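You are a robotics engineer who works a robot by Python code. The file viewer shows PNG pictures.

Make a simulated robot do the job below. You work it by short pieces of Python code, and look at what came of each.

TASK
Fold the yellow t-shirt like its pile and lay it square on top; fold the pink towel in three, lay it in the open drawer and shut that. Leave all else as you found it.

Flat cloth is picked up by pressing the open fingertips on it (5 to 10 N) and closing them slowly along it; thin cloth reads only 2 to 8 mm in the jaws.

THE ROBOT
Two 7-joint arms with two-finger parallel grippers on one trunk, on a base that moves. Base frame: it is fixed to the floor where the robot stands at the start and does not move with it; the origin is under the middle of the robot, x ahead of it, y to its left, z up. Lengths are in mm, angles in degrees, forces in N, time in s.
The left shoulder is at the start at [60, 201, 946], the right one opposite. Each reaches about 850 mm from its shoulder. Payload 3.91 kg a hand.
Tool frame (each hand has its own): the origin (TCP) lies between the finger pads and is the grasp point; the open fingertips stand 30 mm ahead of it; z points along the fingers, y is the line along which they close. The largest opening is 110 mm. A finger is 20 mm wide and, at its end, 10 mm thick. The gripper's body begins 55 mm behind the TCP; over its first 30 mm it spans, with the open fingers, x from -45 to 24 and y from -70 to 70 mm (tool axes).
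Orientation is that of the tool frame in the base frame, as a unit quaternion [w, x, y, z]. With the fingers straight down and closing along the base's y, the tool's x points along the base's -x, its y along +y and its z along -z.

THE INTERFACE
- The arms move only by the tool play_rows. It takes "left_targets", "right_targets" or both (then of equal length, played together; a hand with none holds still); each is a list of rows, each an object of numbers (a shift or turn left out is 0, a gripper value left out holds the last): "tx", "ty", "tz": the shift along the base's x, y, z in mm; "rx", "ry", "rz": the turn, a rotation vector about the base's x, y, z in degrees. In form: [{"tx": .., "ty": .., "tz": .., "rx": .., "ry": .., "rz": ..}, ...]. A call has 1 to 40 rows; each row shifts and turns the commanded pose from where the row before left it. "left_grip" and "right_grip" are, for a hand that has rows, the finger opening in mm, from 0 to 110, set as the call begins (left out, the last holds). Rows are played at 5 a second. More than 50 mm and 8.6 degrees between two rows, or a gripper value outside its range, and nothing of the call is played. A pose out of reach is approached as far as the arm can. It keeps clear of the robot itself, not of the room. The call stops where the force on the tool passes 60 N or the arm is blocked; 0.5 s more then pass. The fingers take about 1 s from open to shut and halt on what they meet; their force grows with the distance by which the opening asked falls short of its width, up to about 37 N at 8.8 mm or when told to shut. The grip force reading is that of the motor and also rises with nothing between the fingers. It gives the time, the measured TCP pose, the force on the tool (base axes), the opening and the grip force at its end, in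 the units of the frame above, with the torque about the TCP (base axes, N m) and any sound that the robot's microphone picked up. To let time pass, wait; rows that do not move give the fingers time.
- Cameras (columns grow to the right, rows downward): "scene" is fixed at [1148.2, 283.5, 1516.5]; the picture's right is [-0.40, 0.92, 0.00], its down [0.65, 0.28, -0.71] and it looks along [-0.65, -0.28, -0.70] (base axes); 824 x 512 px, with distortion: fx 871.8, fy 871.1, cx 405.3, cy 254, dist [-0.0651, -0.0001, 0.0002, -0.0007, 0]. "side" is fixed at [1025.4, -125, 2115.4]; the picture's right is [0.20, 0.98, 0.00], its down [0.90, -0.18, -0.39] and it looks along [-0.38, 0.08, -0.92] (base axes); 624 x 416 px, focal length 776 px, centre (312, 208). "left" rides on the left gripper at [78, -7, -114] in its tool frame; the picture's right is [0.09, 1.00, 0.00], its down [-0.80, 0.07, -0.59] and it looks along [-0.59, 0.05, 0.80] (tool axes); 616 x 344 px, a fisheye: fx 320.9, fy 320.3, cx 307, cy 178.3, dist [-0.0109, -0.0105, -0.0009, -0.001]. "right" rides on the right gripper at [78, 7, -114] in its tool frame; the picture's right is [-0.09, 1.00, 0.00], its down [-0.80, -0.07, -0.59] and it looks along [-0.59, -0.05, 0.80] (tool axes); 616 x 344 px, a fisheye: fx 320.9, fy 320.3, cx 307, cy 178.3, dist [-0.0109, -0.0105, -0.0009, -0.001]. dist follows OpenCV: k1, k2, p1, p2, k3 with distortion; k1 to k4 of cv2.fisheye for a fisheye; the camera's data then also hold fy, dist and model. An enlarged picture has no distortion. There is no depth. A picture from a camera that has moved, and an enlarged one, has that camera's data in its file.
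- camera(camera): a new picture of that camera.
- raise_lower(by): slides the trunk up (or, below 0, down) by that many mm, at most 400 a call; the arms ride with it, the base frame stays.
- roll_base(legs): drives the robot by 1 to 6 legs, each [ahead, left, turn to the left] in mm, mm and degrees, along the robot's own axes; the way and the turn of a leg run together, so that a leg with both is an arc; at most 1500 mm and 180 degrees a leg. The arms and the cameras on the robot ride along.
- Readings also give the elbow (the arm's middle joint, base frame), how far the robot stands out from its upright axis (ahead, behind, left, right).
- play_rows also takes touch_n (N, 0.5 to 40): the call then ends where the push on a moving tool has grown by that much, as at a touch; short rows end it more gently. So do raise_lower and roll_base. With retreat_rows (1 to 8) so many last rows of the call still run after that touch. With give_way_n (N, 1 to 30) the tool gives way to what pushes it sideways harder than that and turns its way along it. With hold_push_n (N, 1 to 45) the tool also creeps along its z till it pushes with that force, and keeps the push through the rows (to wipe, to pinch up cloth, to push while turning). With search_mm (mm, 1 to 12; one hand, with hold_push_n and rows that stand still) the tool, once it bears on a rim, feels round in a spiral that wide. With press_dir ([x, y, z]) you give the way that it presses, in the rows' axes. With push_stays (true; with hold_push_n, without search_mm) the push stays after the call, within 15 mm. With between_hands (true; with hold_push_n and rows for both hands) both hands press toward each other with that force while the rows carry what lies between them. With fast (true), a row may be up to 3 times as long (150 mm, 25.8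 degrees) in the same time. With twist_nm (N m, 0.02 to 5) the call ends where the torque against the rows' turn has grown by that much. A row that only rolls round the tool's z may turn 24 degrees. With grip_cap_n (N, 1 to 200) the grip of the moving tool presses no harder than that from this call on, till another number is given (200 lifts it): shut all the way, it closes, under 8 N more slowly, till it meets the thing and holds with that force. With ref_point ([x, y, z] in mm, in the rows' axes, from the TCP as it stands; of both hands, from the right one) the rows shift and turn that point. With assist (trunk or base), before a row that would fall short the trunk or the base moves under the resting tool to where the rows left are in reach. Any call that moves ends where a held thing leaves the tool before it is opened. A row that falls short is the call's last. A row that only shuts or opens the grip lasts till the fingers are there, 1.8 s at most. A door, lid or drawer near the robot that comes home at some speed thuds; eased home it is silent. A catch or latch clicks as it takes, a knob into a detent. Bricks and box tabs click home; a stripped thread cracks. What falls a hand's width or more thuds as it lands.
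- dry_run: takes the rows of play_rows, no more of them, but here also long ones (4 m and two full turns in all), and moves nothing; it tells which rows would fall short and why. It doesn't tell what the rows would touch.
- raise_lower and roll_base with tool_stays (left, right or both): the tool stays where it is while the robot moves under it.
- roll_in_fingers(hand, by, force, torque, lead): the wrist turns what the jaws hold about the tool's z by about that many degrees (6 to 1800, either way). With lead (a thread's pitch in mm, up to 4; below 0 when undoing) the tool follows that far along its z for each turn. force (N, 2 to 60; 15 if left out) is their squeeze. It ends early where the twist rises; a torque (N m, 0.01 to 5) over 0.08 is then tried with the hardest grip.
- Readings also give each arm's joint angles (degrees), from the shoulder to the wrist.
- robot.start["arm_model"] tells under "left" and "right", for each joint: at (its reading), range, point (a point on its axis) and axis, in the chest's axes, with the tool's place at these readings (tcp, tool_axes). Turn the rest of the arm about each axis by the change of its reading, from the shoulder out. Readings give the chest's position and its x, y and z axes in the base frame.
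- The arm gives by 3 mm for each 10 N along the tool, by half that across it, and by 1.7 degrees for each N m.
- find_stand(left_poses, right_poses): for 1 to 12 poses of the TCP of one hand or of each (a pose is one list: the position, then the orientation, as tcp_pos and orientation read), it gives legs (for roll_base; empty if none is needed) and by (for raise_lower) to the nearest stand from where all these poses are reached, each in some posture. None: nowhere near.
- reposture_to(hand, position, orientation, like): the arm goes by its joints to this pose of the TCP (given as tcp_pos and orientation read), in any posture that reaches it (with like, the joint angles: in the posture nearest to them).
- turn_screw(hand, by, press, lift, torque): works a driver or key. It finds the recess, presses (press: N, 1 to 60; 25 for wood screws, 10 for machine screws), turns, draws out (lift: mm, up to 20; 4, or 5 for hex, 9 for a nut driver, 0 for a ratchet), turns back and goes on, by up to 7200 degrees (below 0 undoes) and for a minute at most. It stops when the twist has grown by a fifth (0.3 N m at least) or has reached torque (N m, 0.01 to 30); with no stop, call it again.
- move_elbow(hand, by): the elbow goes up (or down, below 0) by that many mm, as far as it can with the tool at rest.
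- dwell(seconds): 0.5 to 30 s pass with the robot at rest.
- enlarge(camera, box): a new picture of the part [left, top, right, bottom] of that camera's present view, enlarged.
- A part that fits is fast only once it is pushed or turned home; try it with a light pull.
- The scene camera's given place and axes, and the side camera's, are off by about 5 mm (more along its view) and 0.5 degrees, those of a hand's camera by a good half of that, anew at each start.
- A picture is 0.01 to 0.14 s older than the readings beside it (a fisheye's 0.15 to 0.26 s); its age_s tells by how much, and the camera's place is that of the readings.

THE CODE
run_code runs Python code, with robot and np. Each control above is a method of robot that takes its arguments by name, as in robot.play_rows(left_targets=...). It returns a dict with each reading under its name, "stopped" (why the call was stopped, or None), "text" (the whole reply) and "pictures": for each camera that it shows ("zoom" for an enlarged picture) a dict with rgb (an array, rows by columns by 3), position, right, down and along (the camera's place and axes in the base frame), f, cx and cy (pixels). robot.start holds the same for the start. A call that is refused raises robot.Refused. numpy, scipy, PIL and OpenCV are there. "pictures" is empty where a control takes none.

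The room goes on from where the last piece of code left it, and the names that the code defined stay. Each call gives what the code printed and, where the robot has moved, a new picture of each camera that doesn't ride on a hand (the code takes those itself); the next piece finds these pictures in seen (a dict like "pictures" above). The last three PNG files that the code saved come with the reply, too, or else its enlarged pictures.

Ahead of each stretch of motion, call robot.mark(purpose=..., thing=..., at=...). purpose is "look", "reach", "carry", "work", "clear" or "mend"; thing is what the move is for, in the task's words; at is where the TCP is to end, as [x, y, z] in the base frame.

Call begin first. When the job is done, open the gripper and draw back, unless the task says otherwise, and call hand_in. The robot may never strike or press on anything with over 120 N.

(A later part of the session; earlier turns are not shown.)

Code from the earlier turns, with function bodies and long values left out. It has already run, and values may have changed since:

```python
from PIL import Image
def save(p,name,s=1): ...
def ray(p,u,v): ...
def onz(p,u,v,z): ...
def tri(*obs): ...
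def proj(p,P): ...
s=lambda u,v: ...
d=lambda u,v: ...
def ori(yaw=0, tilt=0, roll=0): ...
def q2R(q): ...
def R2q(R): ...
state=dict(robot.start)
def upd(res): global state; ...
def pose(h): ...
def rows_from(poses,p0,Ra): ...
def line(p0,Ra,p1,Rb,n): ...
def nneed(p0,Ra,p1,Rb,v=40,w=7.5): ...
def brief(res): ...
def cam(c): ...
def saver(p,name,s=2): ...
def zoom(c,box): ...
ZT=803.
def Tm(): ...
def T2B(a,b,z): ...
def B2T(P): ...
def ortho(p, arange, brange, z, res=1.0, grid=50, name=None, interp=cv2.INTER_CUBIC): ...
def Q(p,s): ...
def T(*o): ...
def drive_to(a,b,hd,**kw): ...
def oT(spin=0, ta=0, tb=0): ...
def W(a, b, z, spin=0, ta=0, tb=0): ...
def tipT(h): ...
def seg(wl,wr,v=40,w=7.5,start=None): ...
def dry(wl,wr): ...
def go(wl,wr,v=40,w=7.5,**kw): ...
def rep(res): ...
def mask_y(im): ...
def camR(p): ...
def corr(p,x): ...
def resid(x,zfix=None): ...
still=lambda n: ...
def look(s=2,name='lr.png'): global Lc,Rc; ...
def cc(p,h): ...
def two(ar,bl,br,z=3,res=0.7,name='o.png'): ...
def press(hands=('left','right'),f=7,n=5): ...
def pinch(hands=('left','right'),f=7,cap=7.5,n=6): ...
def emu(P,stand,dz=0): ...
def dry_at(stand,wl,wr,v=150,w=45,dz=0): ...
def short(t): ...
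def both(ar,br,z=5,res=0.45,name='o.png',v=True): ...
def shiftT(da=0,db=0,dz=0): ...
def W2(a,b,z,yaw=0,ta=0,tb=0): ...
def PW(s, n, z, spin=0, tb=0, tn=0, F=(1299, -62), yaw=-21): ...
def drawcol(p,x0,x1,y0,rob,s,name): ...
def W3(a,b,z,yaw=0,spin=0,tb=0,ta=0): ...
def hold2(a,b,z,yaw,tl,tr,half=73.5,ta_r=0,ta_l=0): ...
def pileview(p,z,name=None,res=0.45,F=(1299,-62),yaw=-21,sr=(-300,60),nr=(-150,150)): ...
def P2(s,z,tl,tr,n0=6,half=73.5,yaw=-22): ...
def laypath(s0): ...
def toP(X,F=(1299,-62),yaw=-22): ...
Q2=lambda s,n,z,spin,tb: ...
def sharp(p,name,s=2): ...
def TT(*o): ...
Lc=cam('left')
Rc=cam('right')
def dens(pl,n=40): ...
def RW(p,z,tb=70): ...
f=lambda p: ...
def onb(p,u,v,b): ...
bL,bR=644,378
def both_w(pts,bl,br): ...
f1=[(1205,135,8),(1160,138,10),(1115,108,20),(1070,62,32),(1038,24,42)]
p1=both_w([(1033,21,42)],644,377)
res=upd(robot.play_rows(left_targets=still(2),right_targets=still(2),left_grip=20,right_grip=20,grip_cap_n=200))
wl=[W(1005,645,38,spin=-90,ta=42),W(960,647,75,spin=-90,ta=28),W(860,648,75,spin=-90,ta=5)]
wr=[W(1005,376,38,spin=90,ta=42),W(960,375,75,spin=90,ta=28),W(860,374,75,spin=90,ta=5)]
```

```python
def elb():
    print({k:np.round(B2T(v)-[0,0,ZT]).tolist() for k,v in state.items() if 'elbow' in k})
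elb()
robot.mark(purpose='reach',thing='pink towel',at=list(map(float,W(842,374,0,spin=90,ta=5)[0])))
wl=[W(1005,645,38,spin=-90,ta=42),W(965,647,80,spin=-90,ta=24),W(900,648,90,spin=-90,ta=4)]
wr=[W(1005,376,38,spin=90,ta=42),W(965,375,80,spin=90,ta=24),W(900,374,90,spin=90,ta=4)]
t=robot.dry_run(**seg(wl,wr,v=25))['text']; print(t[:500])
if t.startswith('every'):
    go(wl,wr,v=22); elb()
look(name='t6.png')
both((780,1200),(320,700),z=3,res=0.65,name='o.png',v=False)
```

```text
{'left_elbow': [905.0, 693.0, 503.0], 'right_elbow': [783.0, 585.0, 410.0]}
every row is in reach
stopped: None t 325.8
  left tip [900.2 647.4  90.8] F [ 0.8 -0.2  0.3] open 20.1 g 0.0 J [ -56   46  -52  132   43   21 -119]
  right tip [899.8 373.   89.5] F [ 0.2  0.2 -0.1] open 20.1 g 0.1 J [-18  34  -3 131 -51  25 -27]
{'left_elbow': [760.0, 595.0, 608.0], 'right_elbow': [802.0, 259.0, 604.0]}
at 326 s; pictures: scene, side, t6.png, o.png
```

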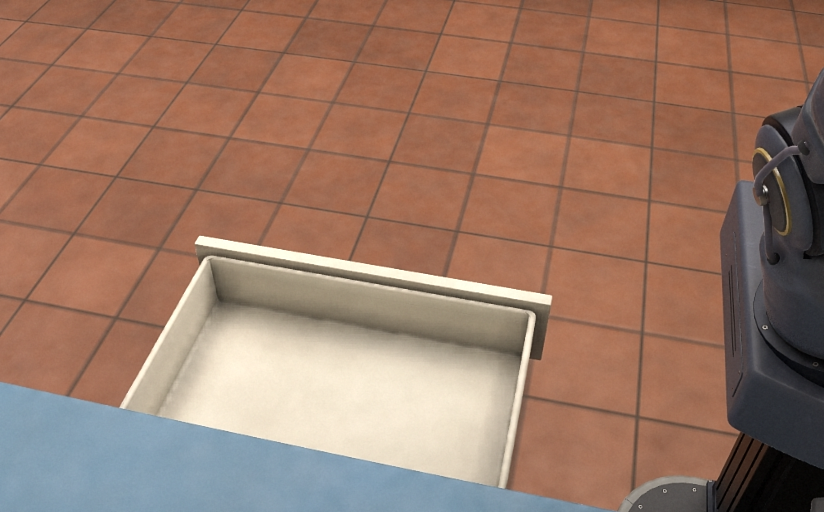

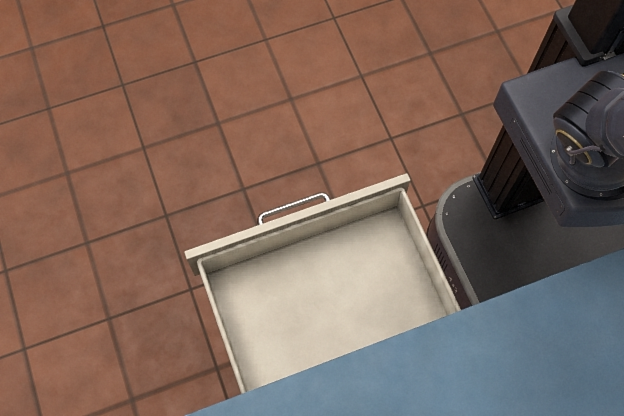

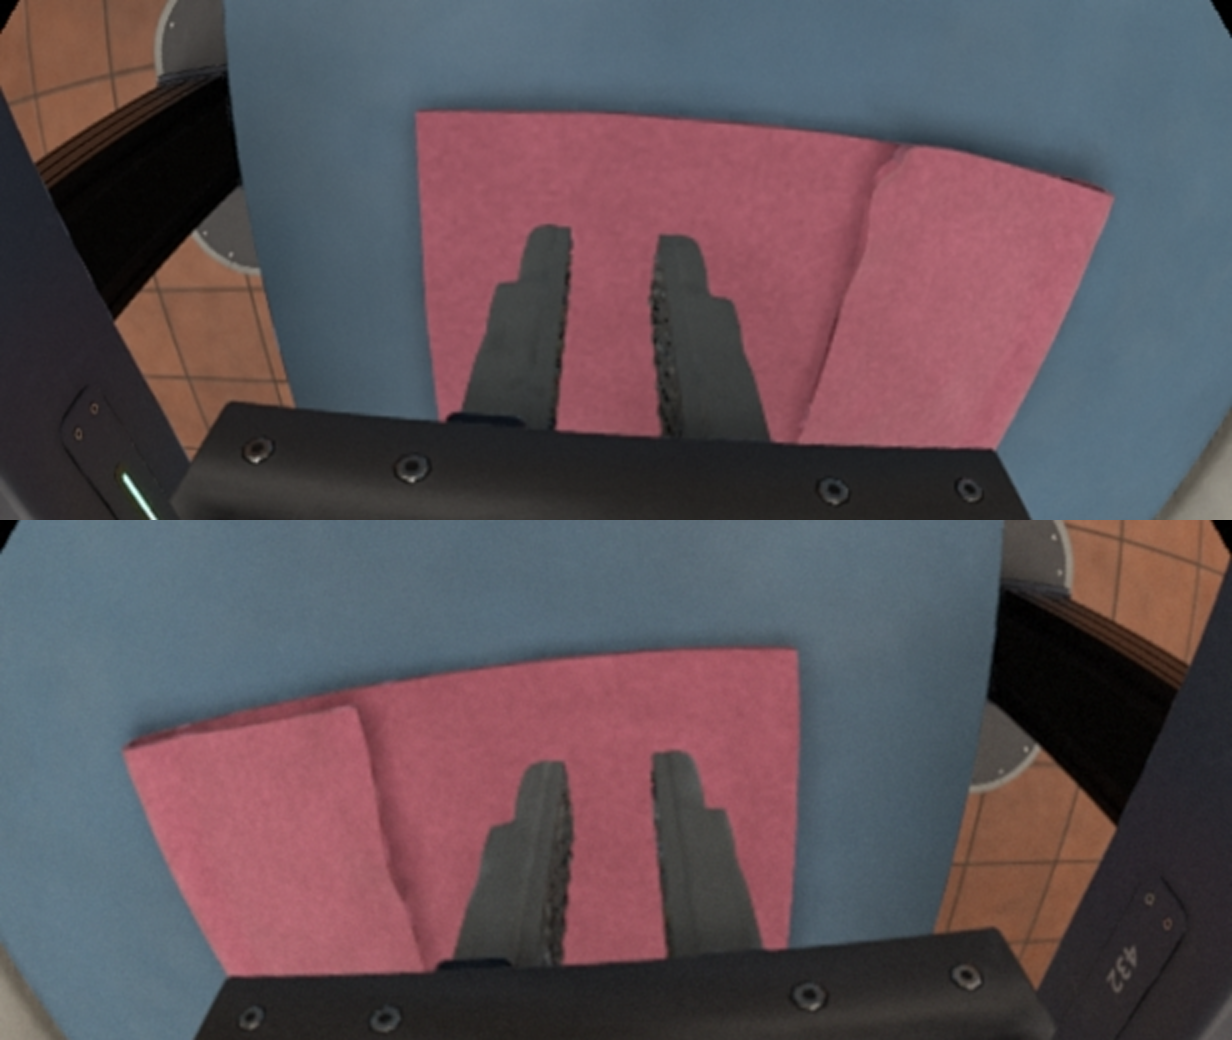

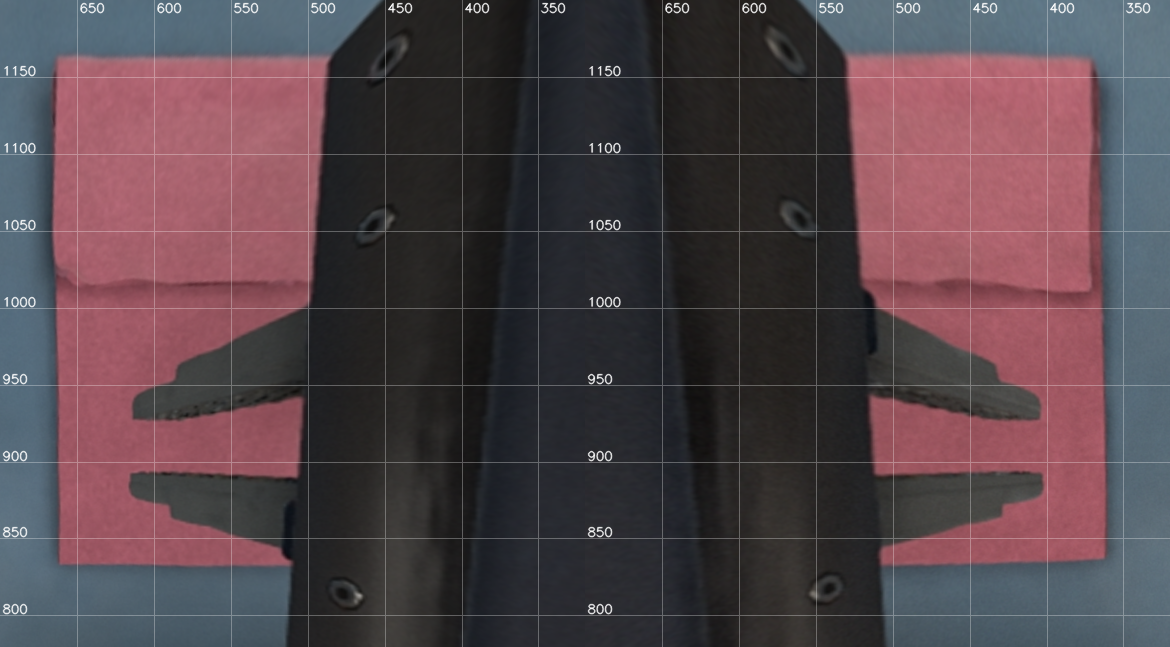

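```python
wl=[W(850,649,45,spin=-90,ta=4),W(841,649,8,spin=-90,ta=5)]
wr=[W(852,375,45,spin=90,ta=4),W(843,375,8,spin=90,ta=5)]
f2=[(841,0,5),(890,70,0),(985,140,-5),(1060,90,-15),(1120,28,-28)]
l2,r2=both_w(f2,649,375)
t=robot.dry_run(**seg(wl+l2,wr+r2,v=45))['text']; print(t[:800])
if t.startswith('every'):
    go(wl,wr,v=22,left_grip=32,right_grip=32); press(); elb()
    ZL=zoom('left',[240,60,380,200]); ZR=zoom('right',[240,60,380,200])
    Image.fromarray(np.hstack([ZL['rgb'],ZR['rgb']])).save('zz.png')
```

```text
every row is in reach
stopped: None t 327.4
  left tip [841.7 649.5   8.4] F [ 0.9 -0.3  0.2] open 32.0 g 0.1 J [ -17   52  -10  141   45  -18 -124]
  right tip [843.2 375.6   8.2] F [0.4 0.2 0.2] open 32.0 g 0.0 J [-53  66 -41 140 -56 -22  -7]
stopped: None t 328.9
  left tip [841.7 649.5  -0.7] F [ 1.  -0.7  2.1] open 32.0 g 0.6 J [ -15   54   -9  140   43  -20 -122]
  right tip [843.9 376.1  -0.6] F [-0.2  0.   1.8] open 32.0 g 0.0 J [-52  69 -41 139 -54 -23  -8]
{'left_elbow': [883.0, 708.0, 534.0], 'right_elbow': [814.0, 494.0, 522.0]}
at 329 s; pictures: scene, side, zz.png
```

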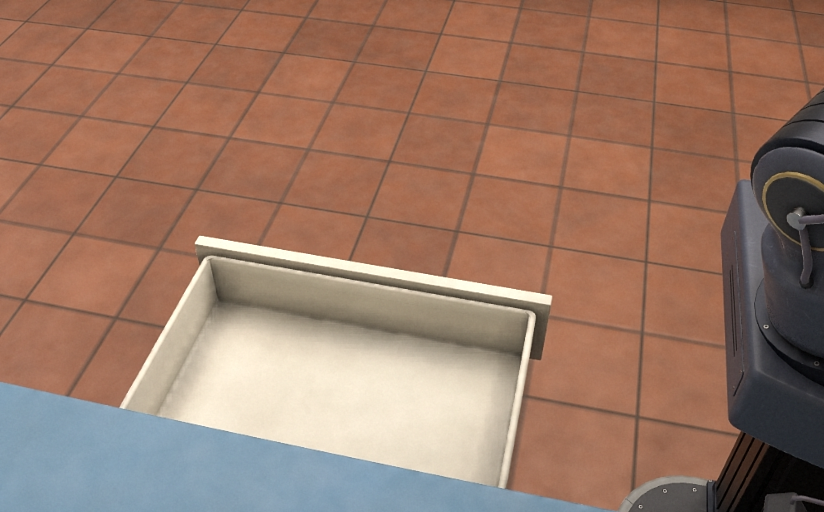

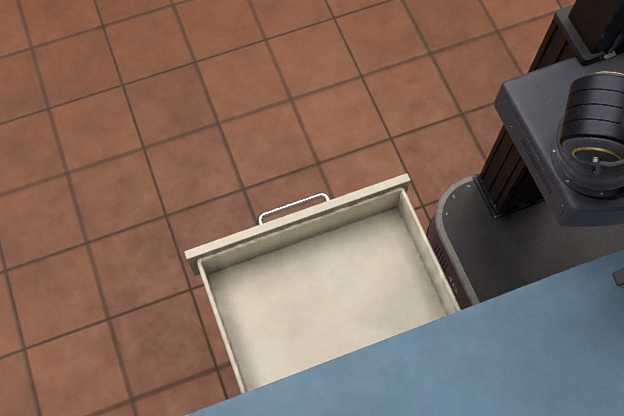

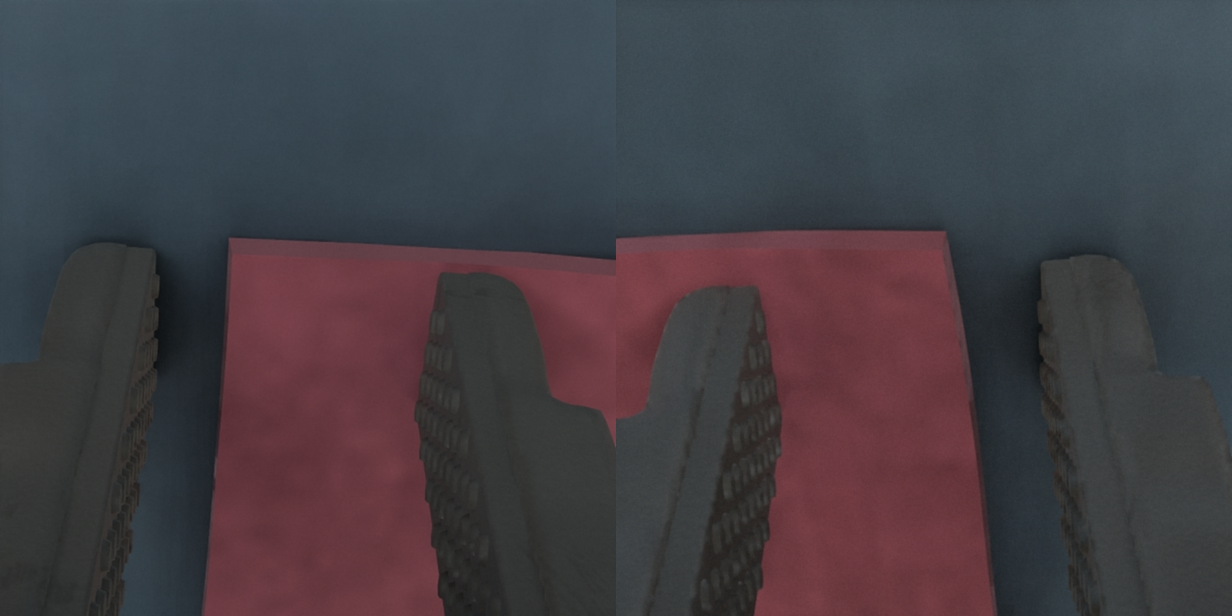

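```python
press(n=3)
pinch()
ZL=zoom('left',[240,60,380,200]); ZR=zoom('right',[240,60,380,200])
Image.fromarray(np.hstack([ZL['rgb'],ZR['rgb']])).save('zz.png')
look(name='t7.png')
```

```text
stopped: None t 329.9
  left tip [841.6 649.5  -0.9] F [ 2.1 -0.2  9.8] open 32.0 g 0.1 J [ -15   54   -9  140   43  -20 -123]
  right tip [843.7 376.2  -0.8] F [ 0.7 -0.3  5.6] open 32.0 g 0.1 J [-52  69 -41 139 -54 -23  -8]
stopped: None t 332.6
  left tip [841.4 649.5  -0.7] F [-0.1 -1.6  6.2] open 13.2 g 5.8 J [ -14   54   -8  140   42  -20 -122]
  right tip [844.  376.5  -0.5] F [0.  1.4 8. ] open 12.5 g 6.0 J [-53  69 -41 139 -53 -24  -8]
at 333 s; pictures: scene, side, zz.png, t7.png
```

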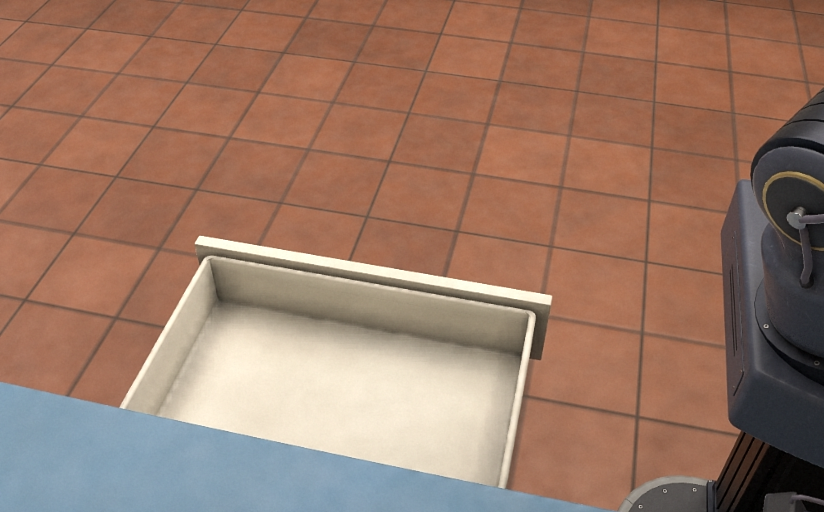

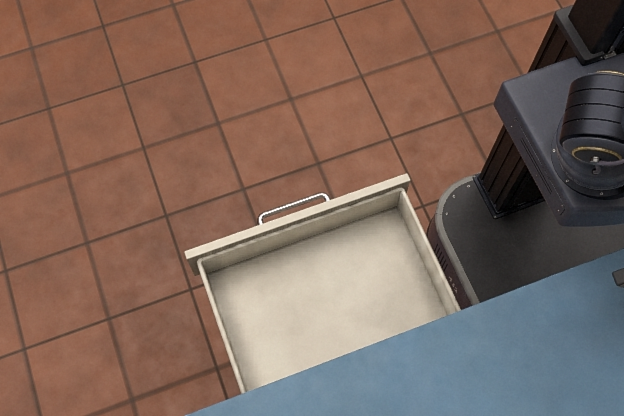

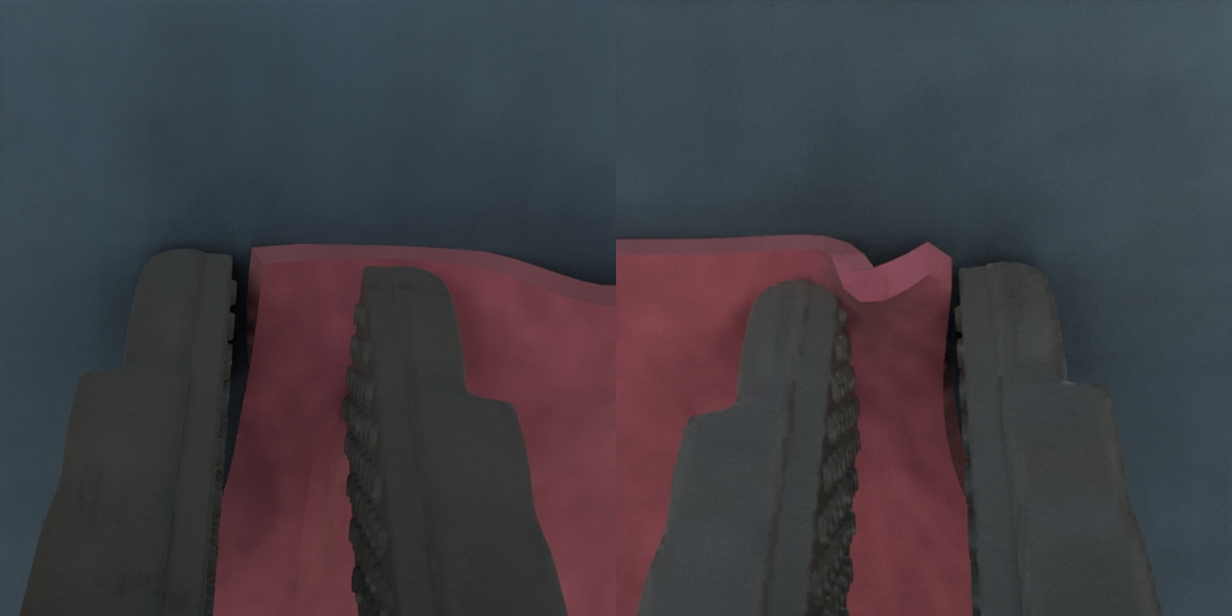

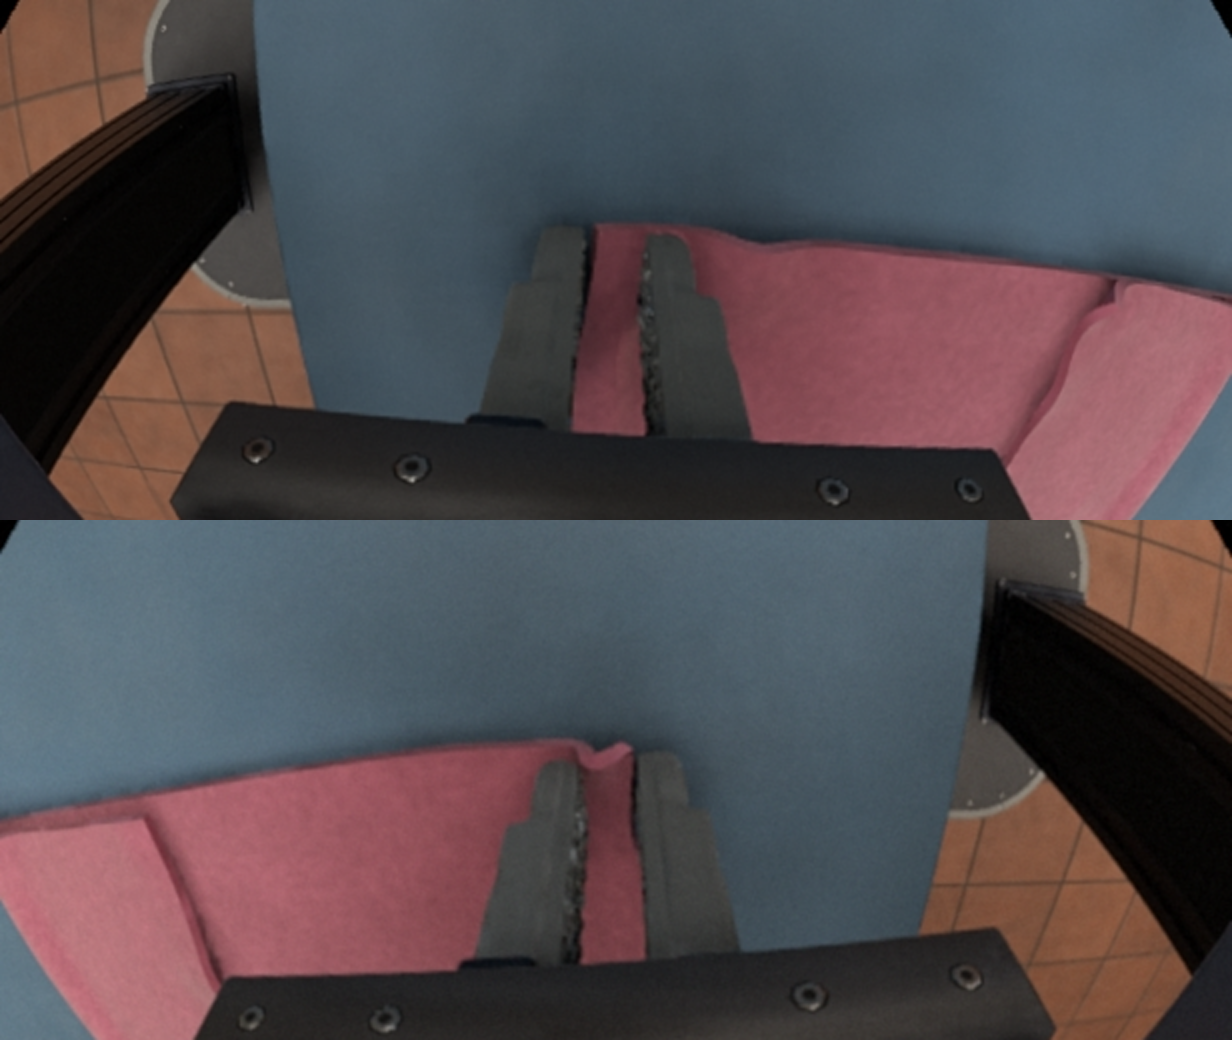

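```python
pinch(cap=20,n=4)
ZL=zoom('left',[240,60,380,200]); ZR=zoom('right',[240,60,380,200])
Image.fromarray(np.clip(np.hstack([ZL['rgb'],ZR['rgb']])*1.6,0,255).astype(np.uint8)).save('zz.png')
```

```text
stopped: None t 334.2
  left tip [842.5 648.5   0.9] F [ 2.7 -1.1  8.5] open 4.0 g 17.8 J [ -15   53   -8  140   42  -21 -122]
  right tip [844.2 377.1   0.3] F [1.4 2.2 8.2] open 3.6 g 19.6 J [-52  68 -41 139 -54 -23  -8]
at 334 s; pictures: scene, side, zz.png
```

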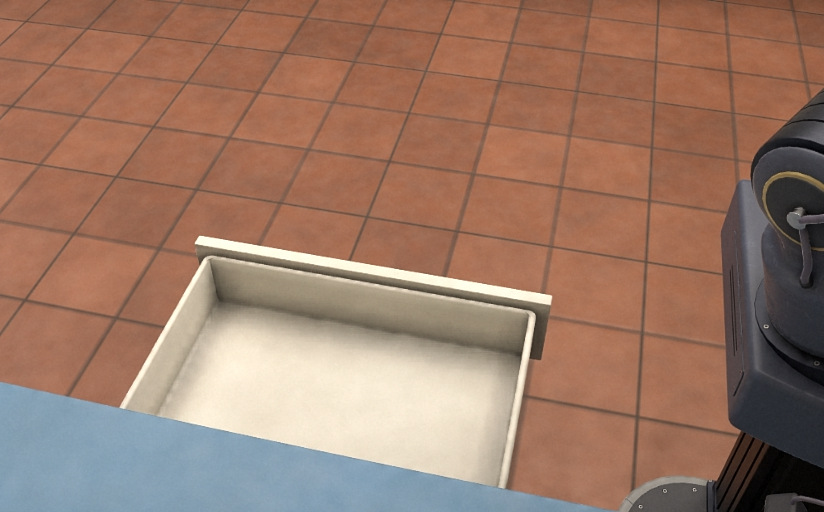

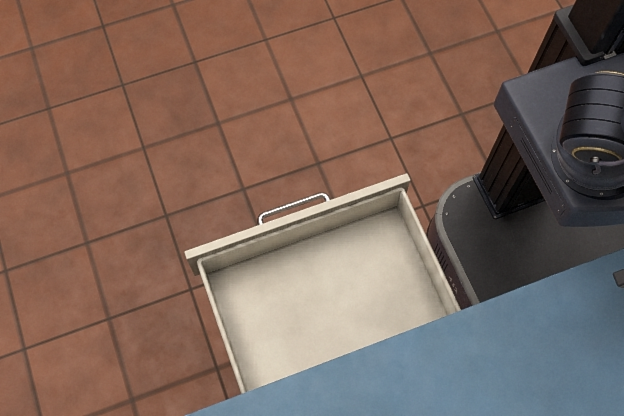

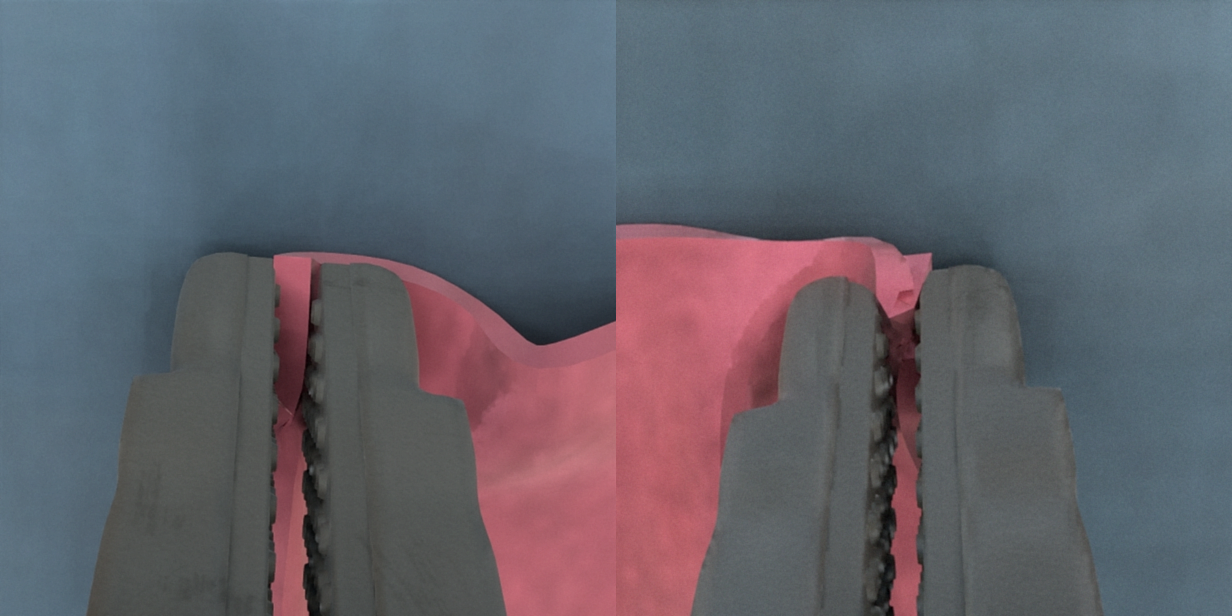

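```python
robot.mark(purpose='work',thing='pink towel',at=list(map(float,W(1130,377,28,spin=90,ta=-25)[0])))
wl,wr=both_w([(848,18,5),(880,65,2)],648.5,377)
go(wl,wr,v=15)
ZL=zoom('left',[240,60,380,200]); ZR=zoom('right',[240,60,380,200])
Image.fromarray(np.clip(np.hstack([ZL['rgb'],ZR['rgb']])*1.4,0,255).astype(np.uint8)).save('zz.png')
look(name='t7.png')
both((780,1200),(320,700),z=7,res=0.65,name='o.png',v=False)
```

```text
stopped: None t 335.9
  left tip [879.6 648.3  63.6] F [ 0.3 -3.3  0.1] open 3.3 g 17.6 J [ -50   49  -46  134   51   17 -126]
  right tip [880.  375.7  63.6] F [0.1 2.9 0.3] open 3.6 g 19.4 J [-18  39  -4 133 -60  20 -16]
at 336 s; pictures: scene, side, zz.png, t7.png, o.png
```

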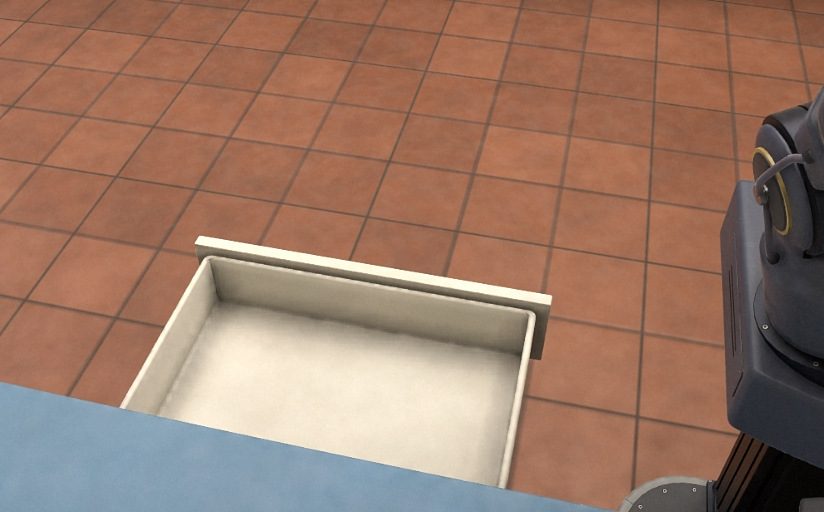

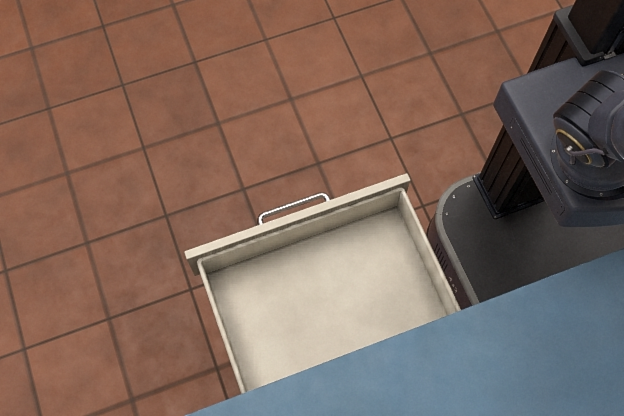

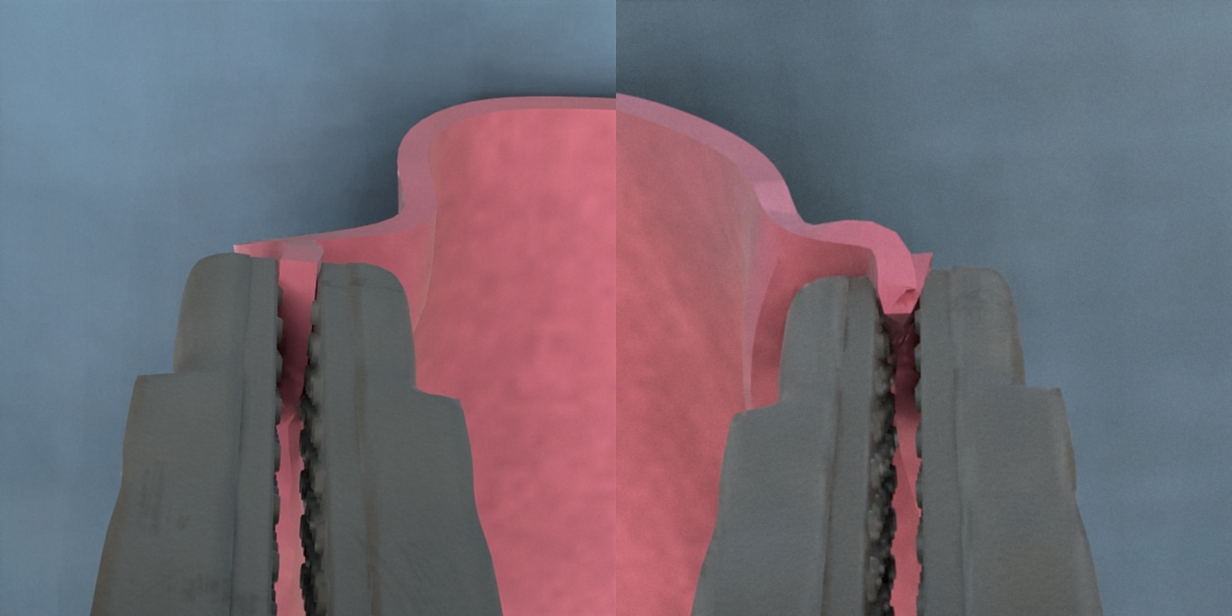

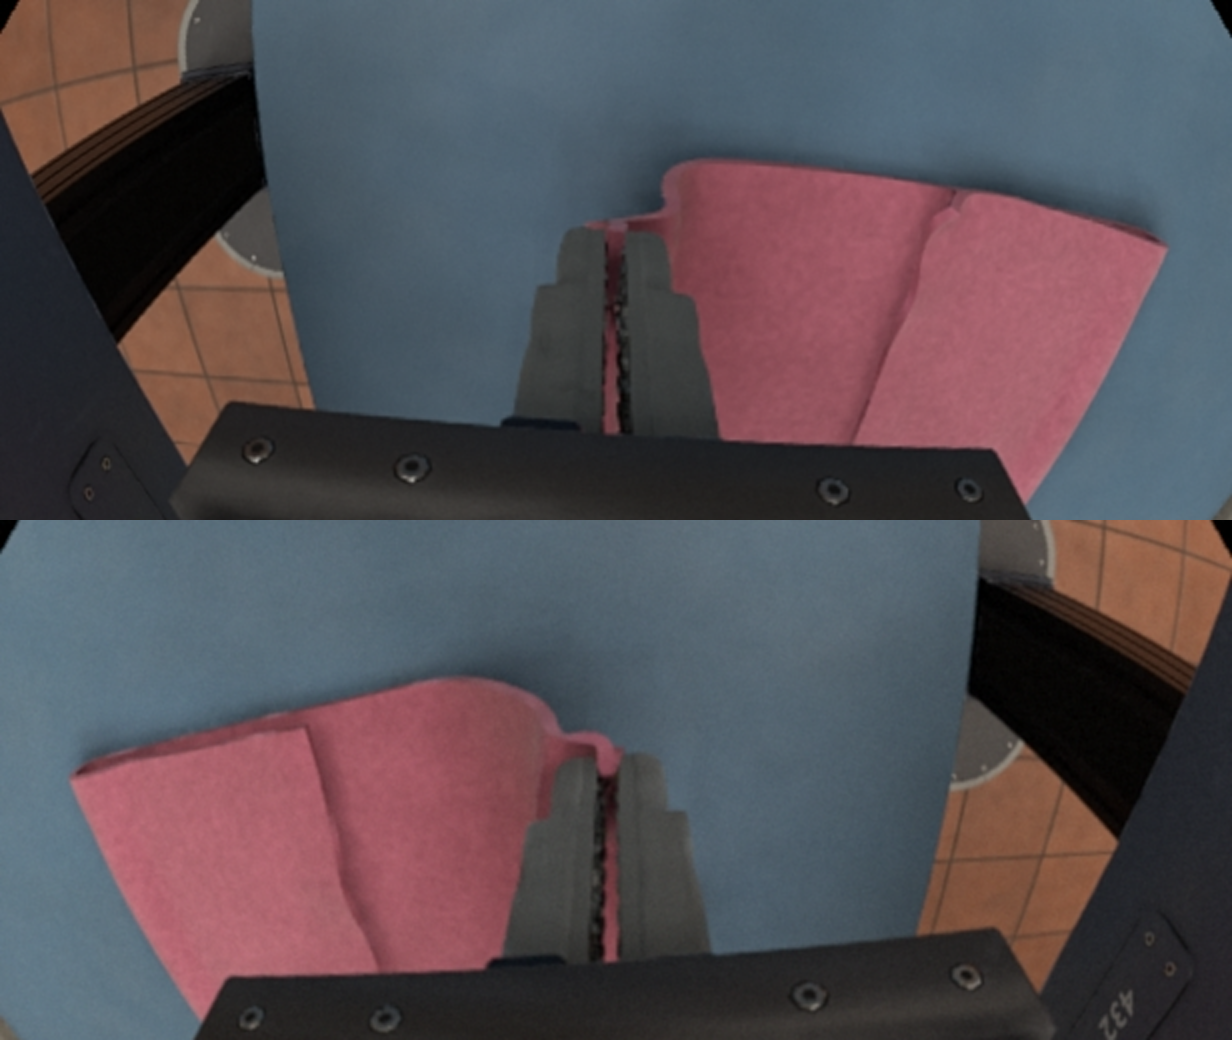

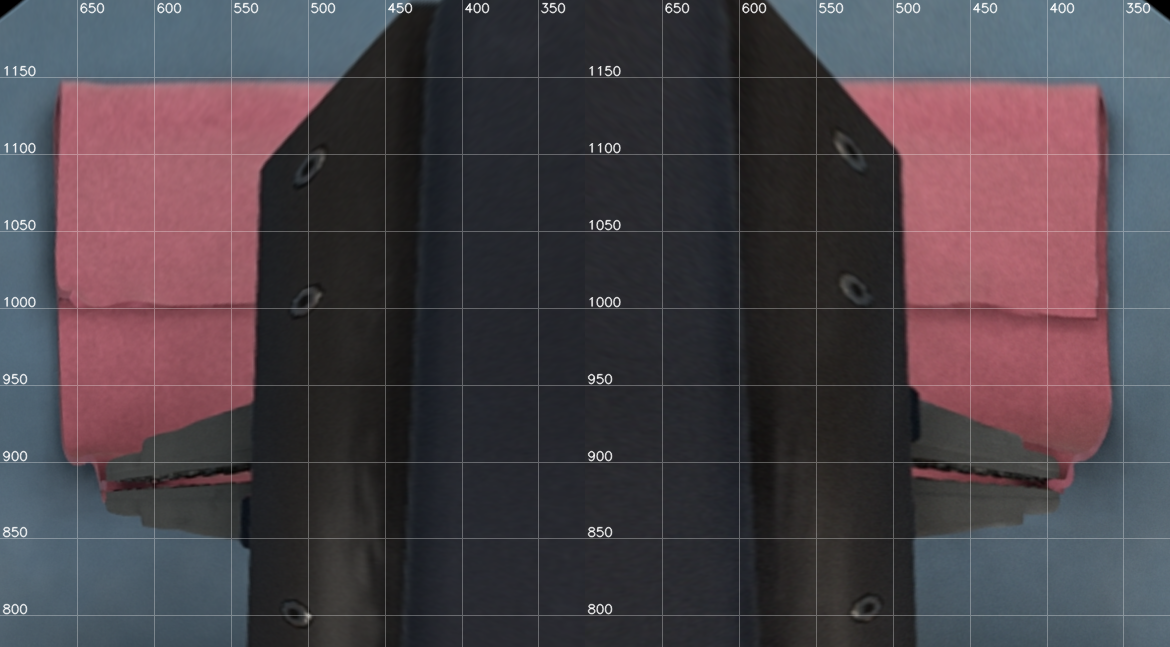

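```python
f2=[(935,118,-3),(985,142,-8),(1040,112,-16),(1090,66,-25),(1124,30,-30)]
wl,wr=both_w(f2,647,378)
t=robot.dry_run(**seg(wl,wr,v=20))['text']; print(t[:600])
if t.startswith('every'):
    go(wl,wr,v=20); elb()
    ZL=zoom('left',[240,60,380,200]); ZR=zoom('right',[240,60,380,200])
    Image.fromarray(np.clip(np.hstack([ZL['rgb'],ZR['rgb']])*1.4,0,255).astype(np.uint8)).save('zz.png')
    look(name='t7.png')
    both((900,1220),(320,700),z=10,res=0.65,name='o.png',v=False)
```

```text
every row is in reach
stopped: None t 341.3
  left tip [1123.6  648.    29.3] F [ 0.2 -0.3 -0.4] open 3.3 g 17.4 J [-14  90 -51  32  32  98 -94]
  right tip [1124.3  378.3   28.9] F [ 0.1  1.  -0.1] open 3.6 g 19.9 J [ -1  86  12  30 -27  98 -74]
{'left_elbow': [949.0, 627.0, 351.0], 'right_elbow': [960.0, 298.0, 346.0]}
at 341 s; pictures: scene, side, zz.png, t7.png, o.png
```

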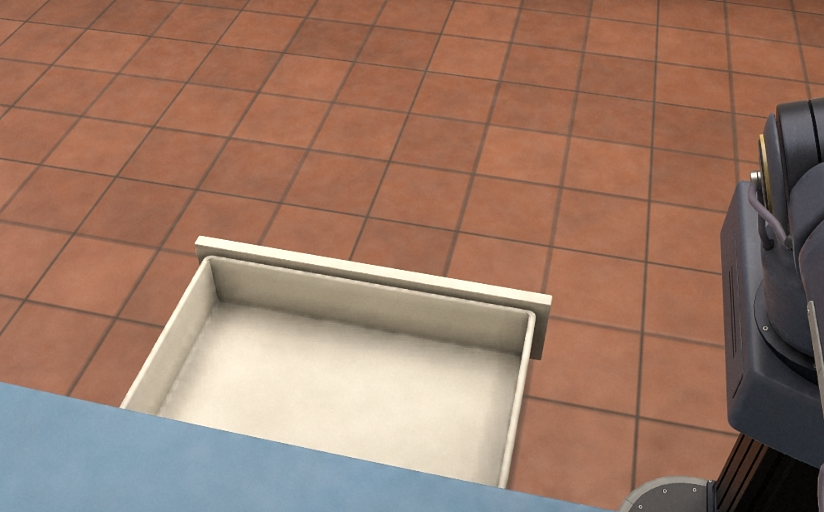

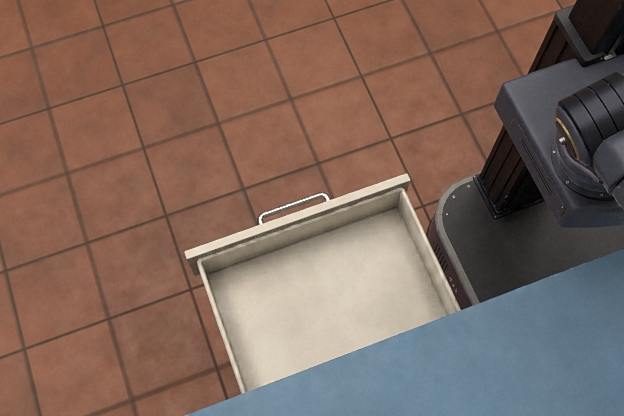

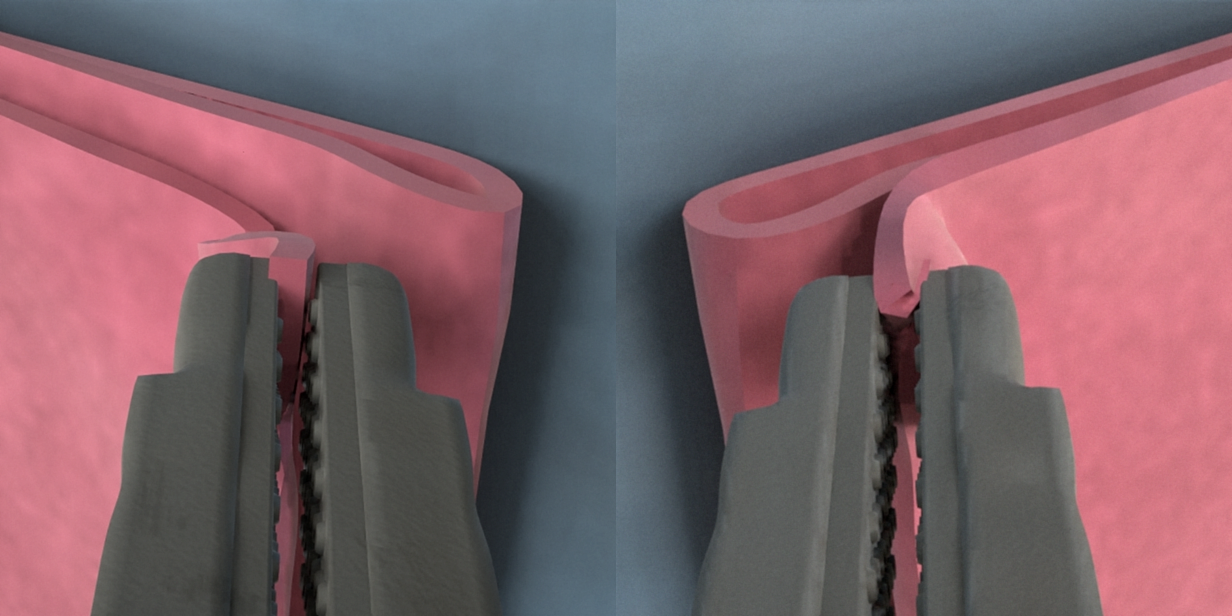

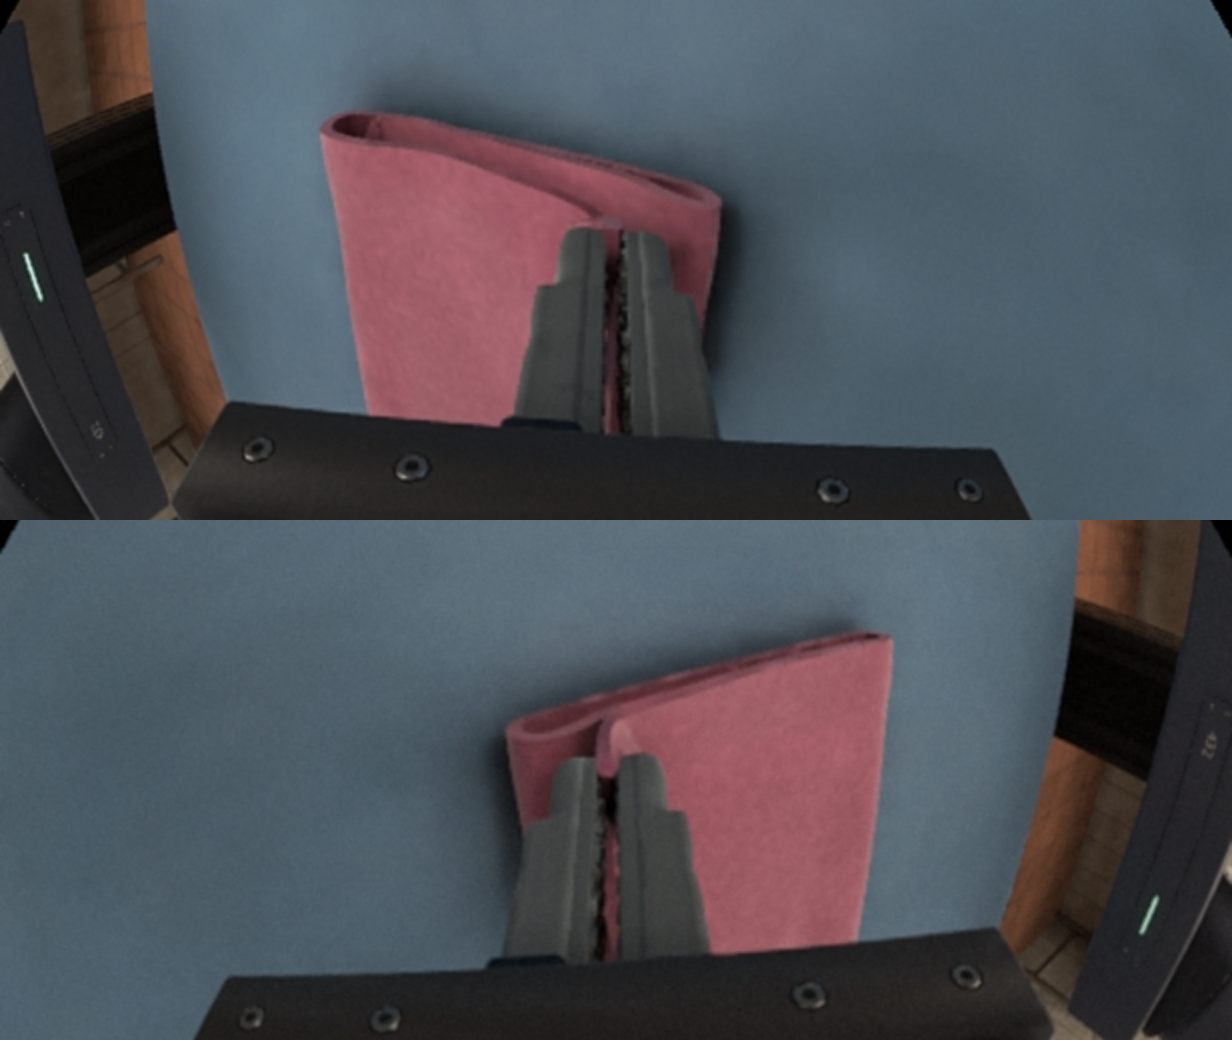

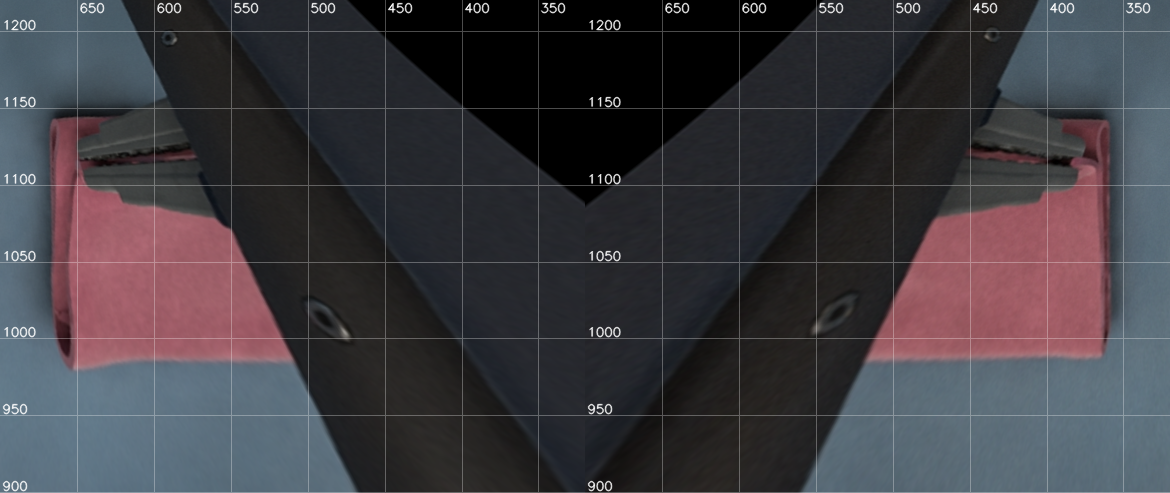

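```python
wl,wr=both_w([(1131,26,-30)],650,380)
go(wl,wr,v=8)
robot.mark(purpose='clear',thing='pink towel',at=list(map(float,W(1145,378,60,spin=90,ta=-10)[0])))
res=upd(robot.play_rows(left_targets=still(2),right_targets=still(2),left_grip=18,right_grip=18,grip_cap_n=200)); rep(res)
wl,wr=both_w([(1146,42,-25),(1142,65,-10)],649,379)
t=robot.dry_run(**seg(wl,wr,v=20))['text']; print(t[:600])
if t.startswith('every'):
    go(wl,wr,v=15)
ZL=zoom('left',[170,20,370,200]); ZR=zoom('right',[240,20,440,200])
Image.fromarray(np.clip(np.hstack([ZL['rgb'],ZR['rgb']])*1.3,0,255).astype(np.uint8)).save('zz.png')
look(name='t7.png')
both((900,1220),(320,700),z=10,res=0.65,name='o.png',v=False)
```

```text
stopped: None t 342.6
  left tip [1130.9  649.7   25. ] F [-0.1 -0.6 -0.2] open 3.3 g 17.2 J [-12  92 -51  26  32 100 -92]
  right tip [1130.2  380.1   25.7] F [0.  0.7 0.1] open 3.6 g 19.4 J [ -1  88  12  25 -27 100 -76]
stopped: None t 343.6
  left tip [1131.5  650.6   25.2] F [0.2 0.5 0. ] open 18.2 g 0.1 J [-12  92 -51  26  32 100 -93]
  right tip [1130.1  379.7   25.8] F [ 0.3 -0.2  0. ] open 18.5 g 0.0 J [ -1  88  12  25 -27 100 -76]
every row is in reach
stopped: None t 345.7
  left tip [1140.4  649.    65.8] F [0.7 0.2 0.2] open 18.2 g 0.1 J [ -28   76  -54   61   34   71 -102]
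  right tip [1142.1  379.4   65.6] F [ 0.4 -0.2  0. ] open 18.5 g 0.1 J [ -1  66  12  61 -31  70 -66]
at 346 s; pictures: scene, side, zz.png, t7.png, o.png
```

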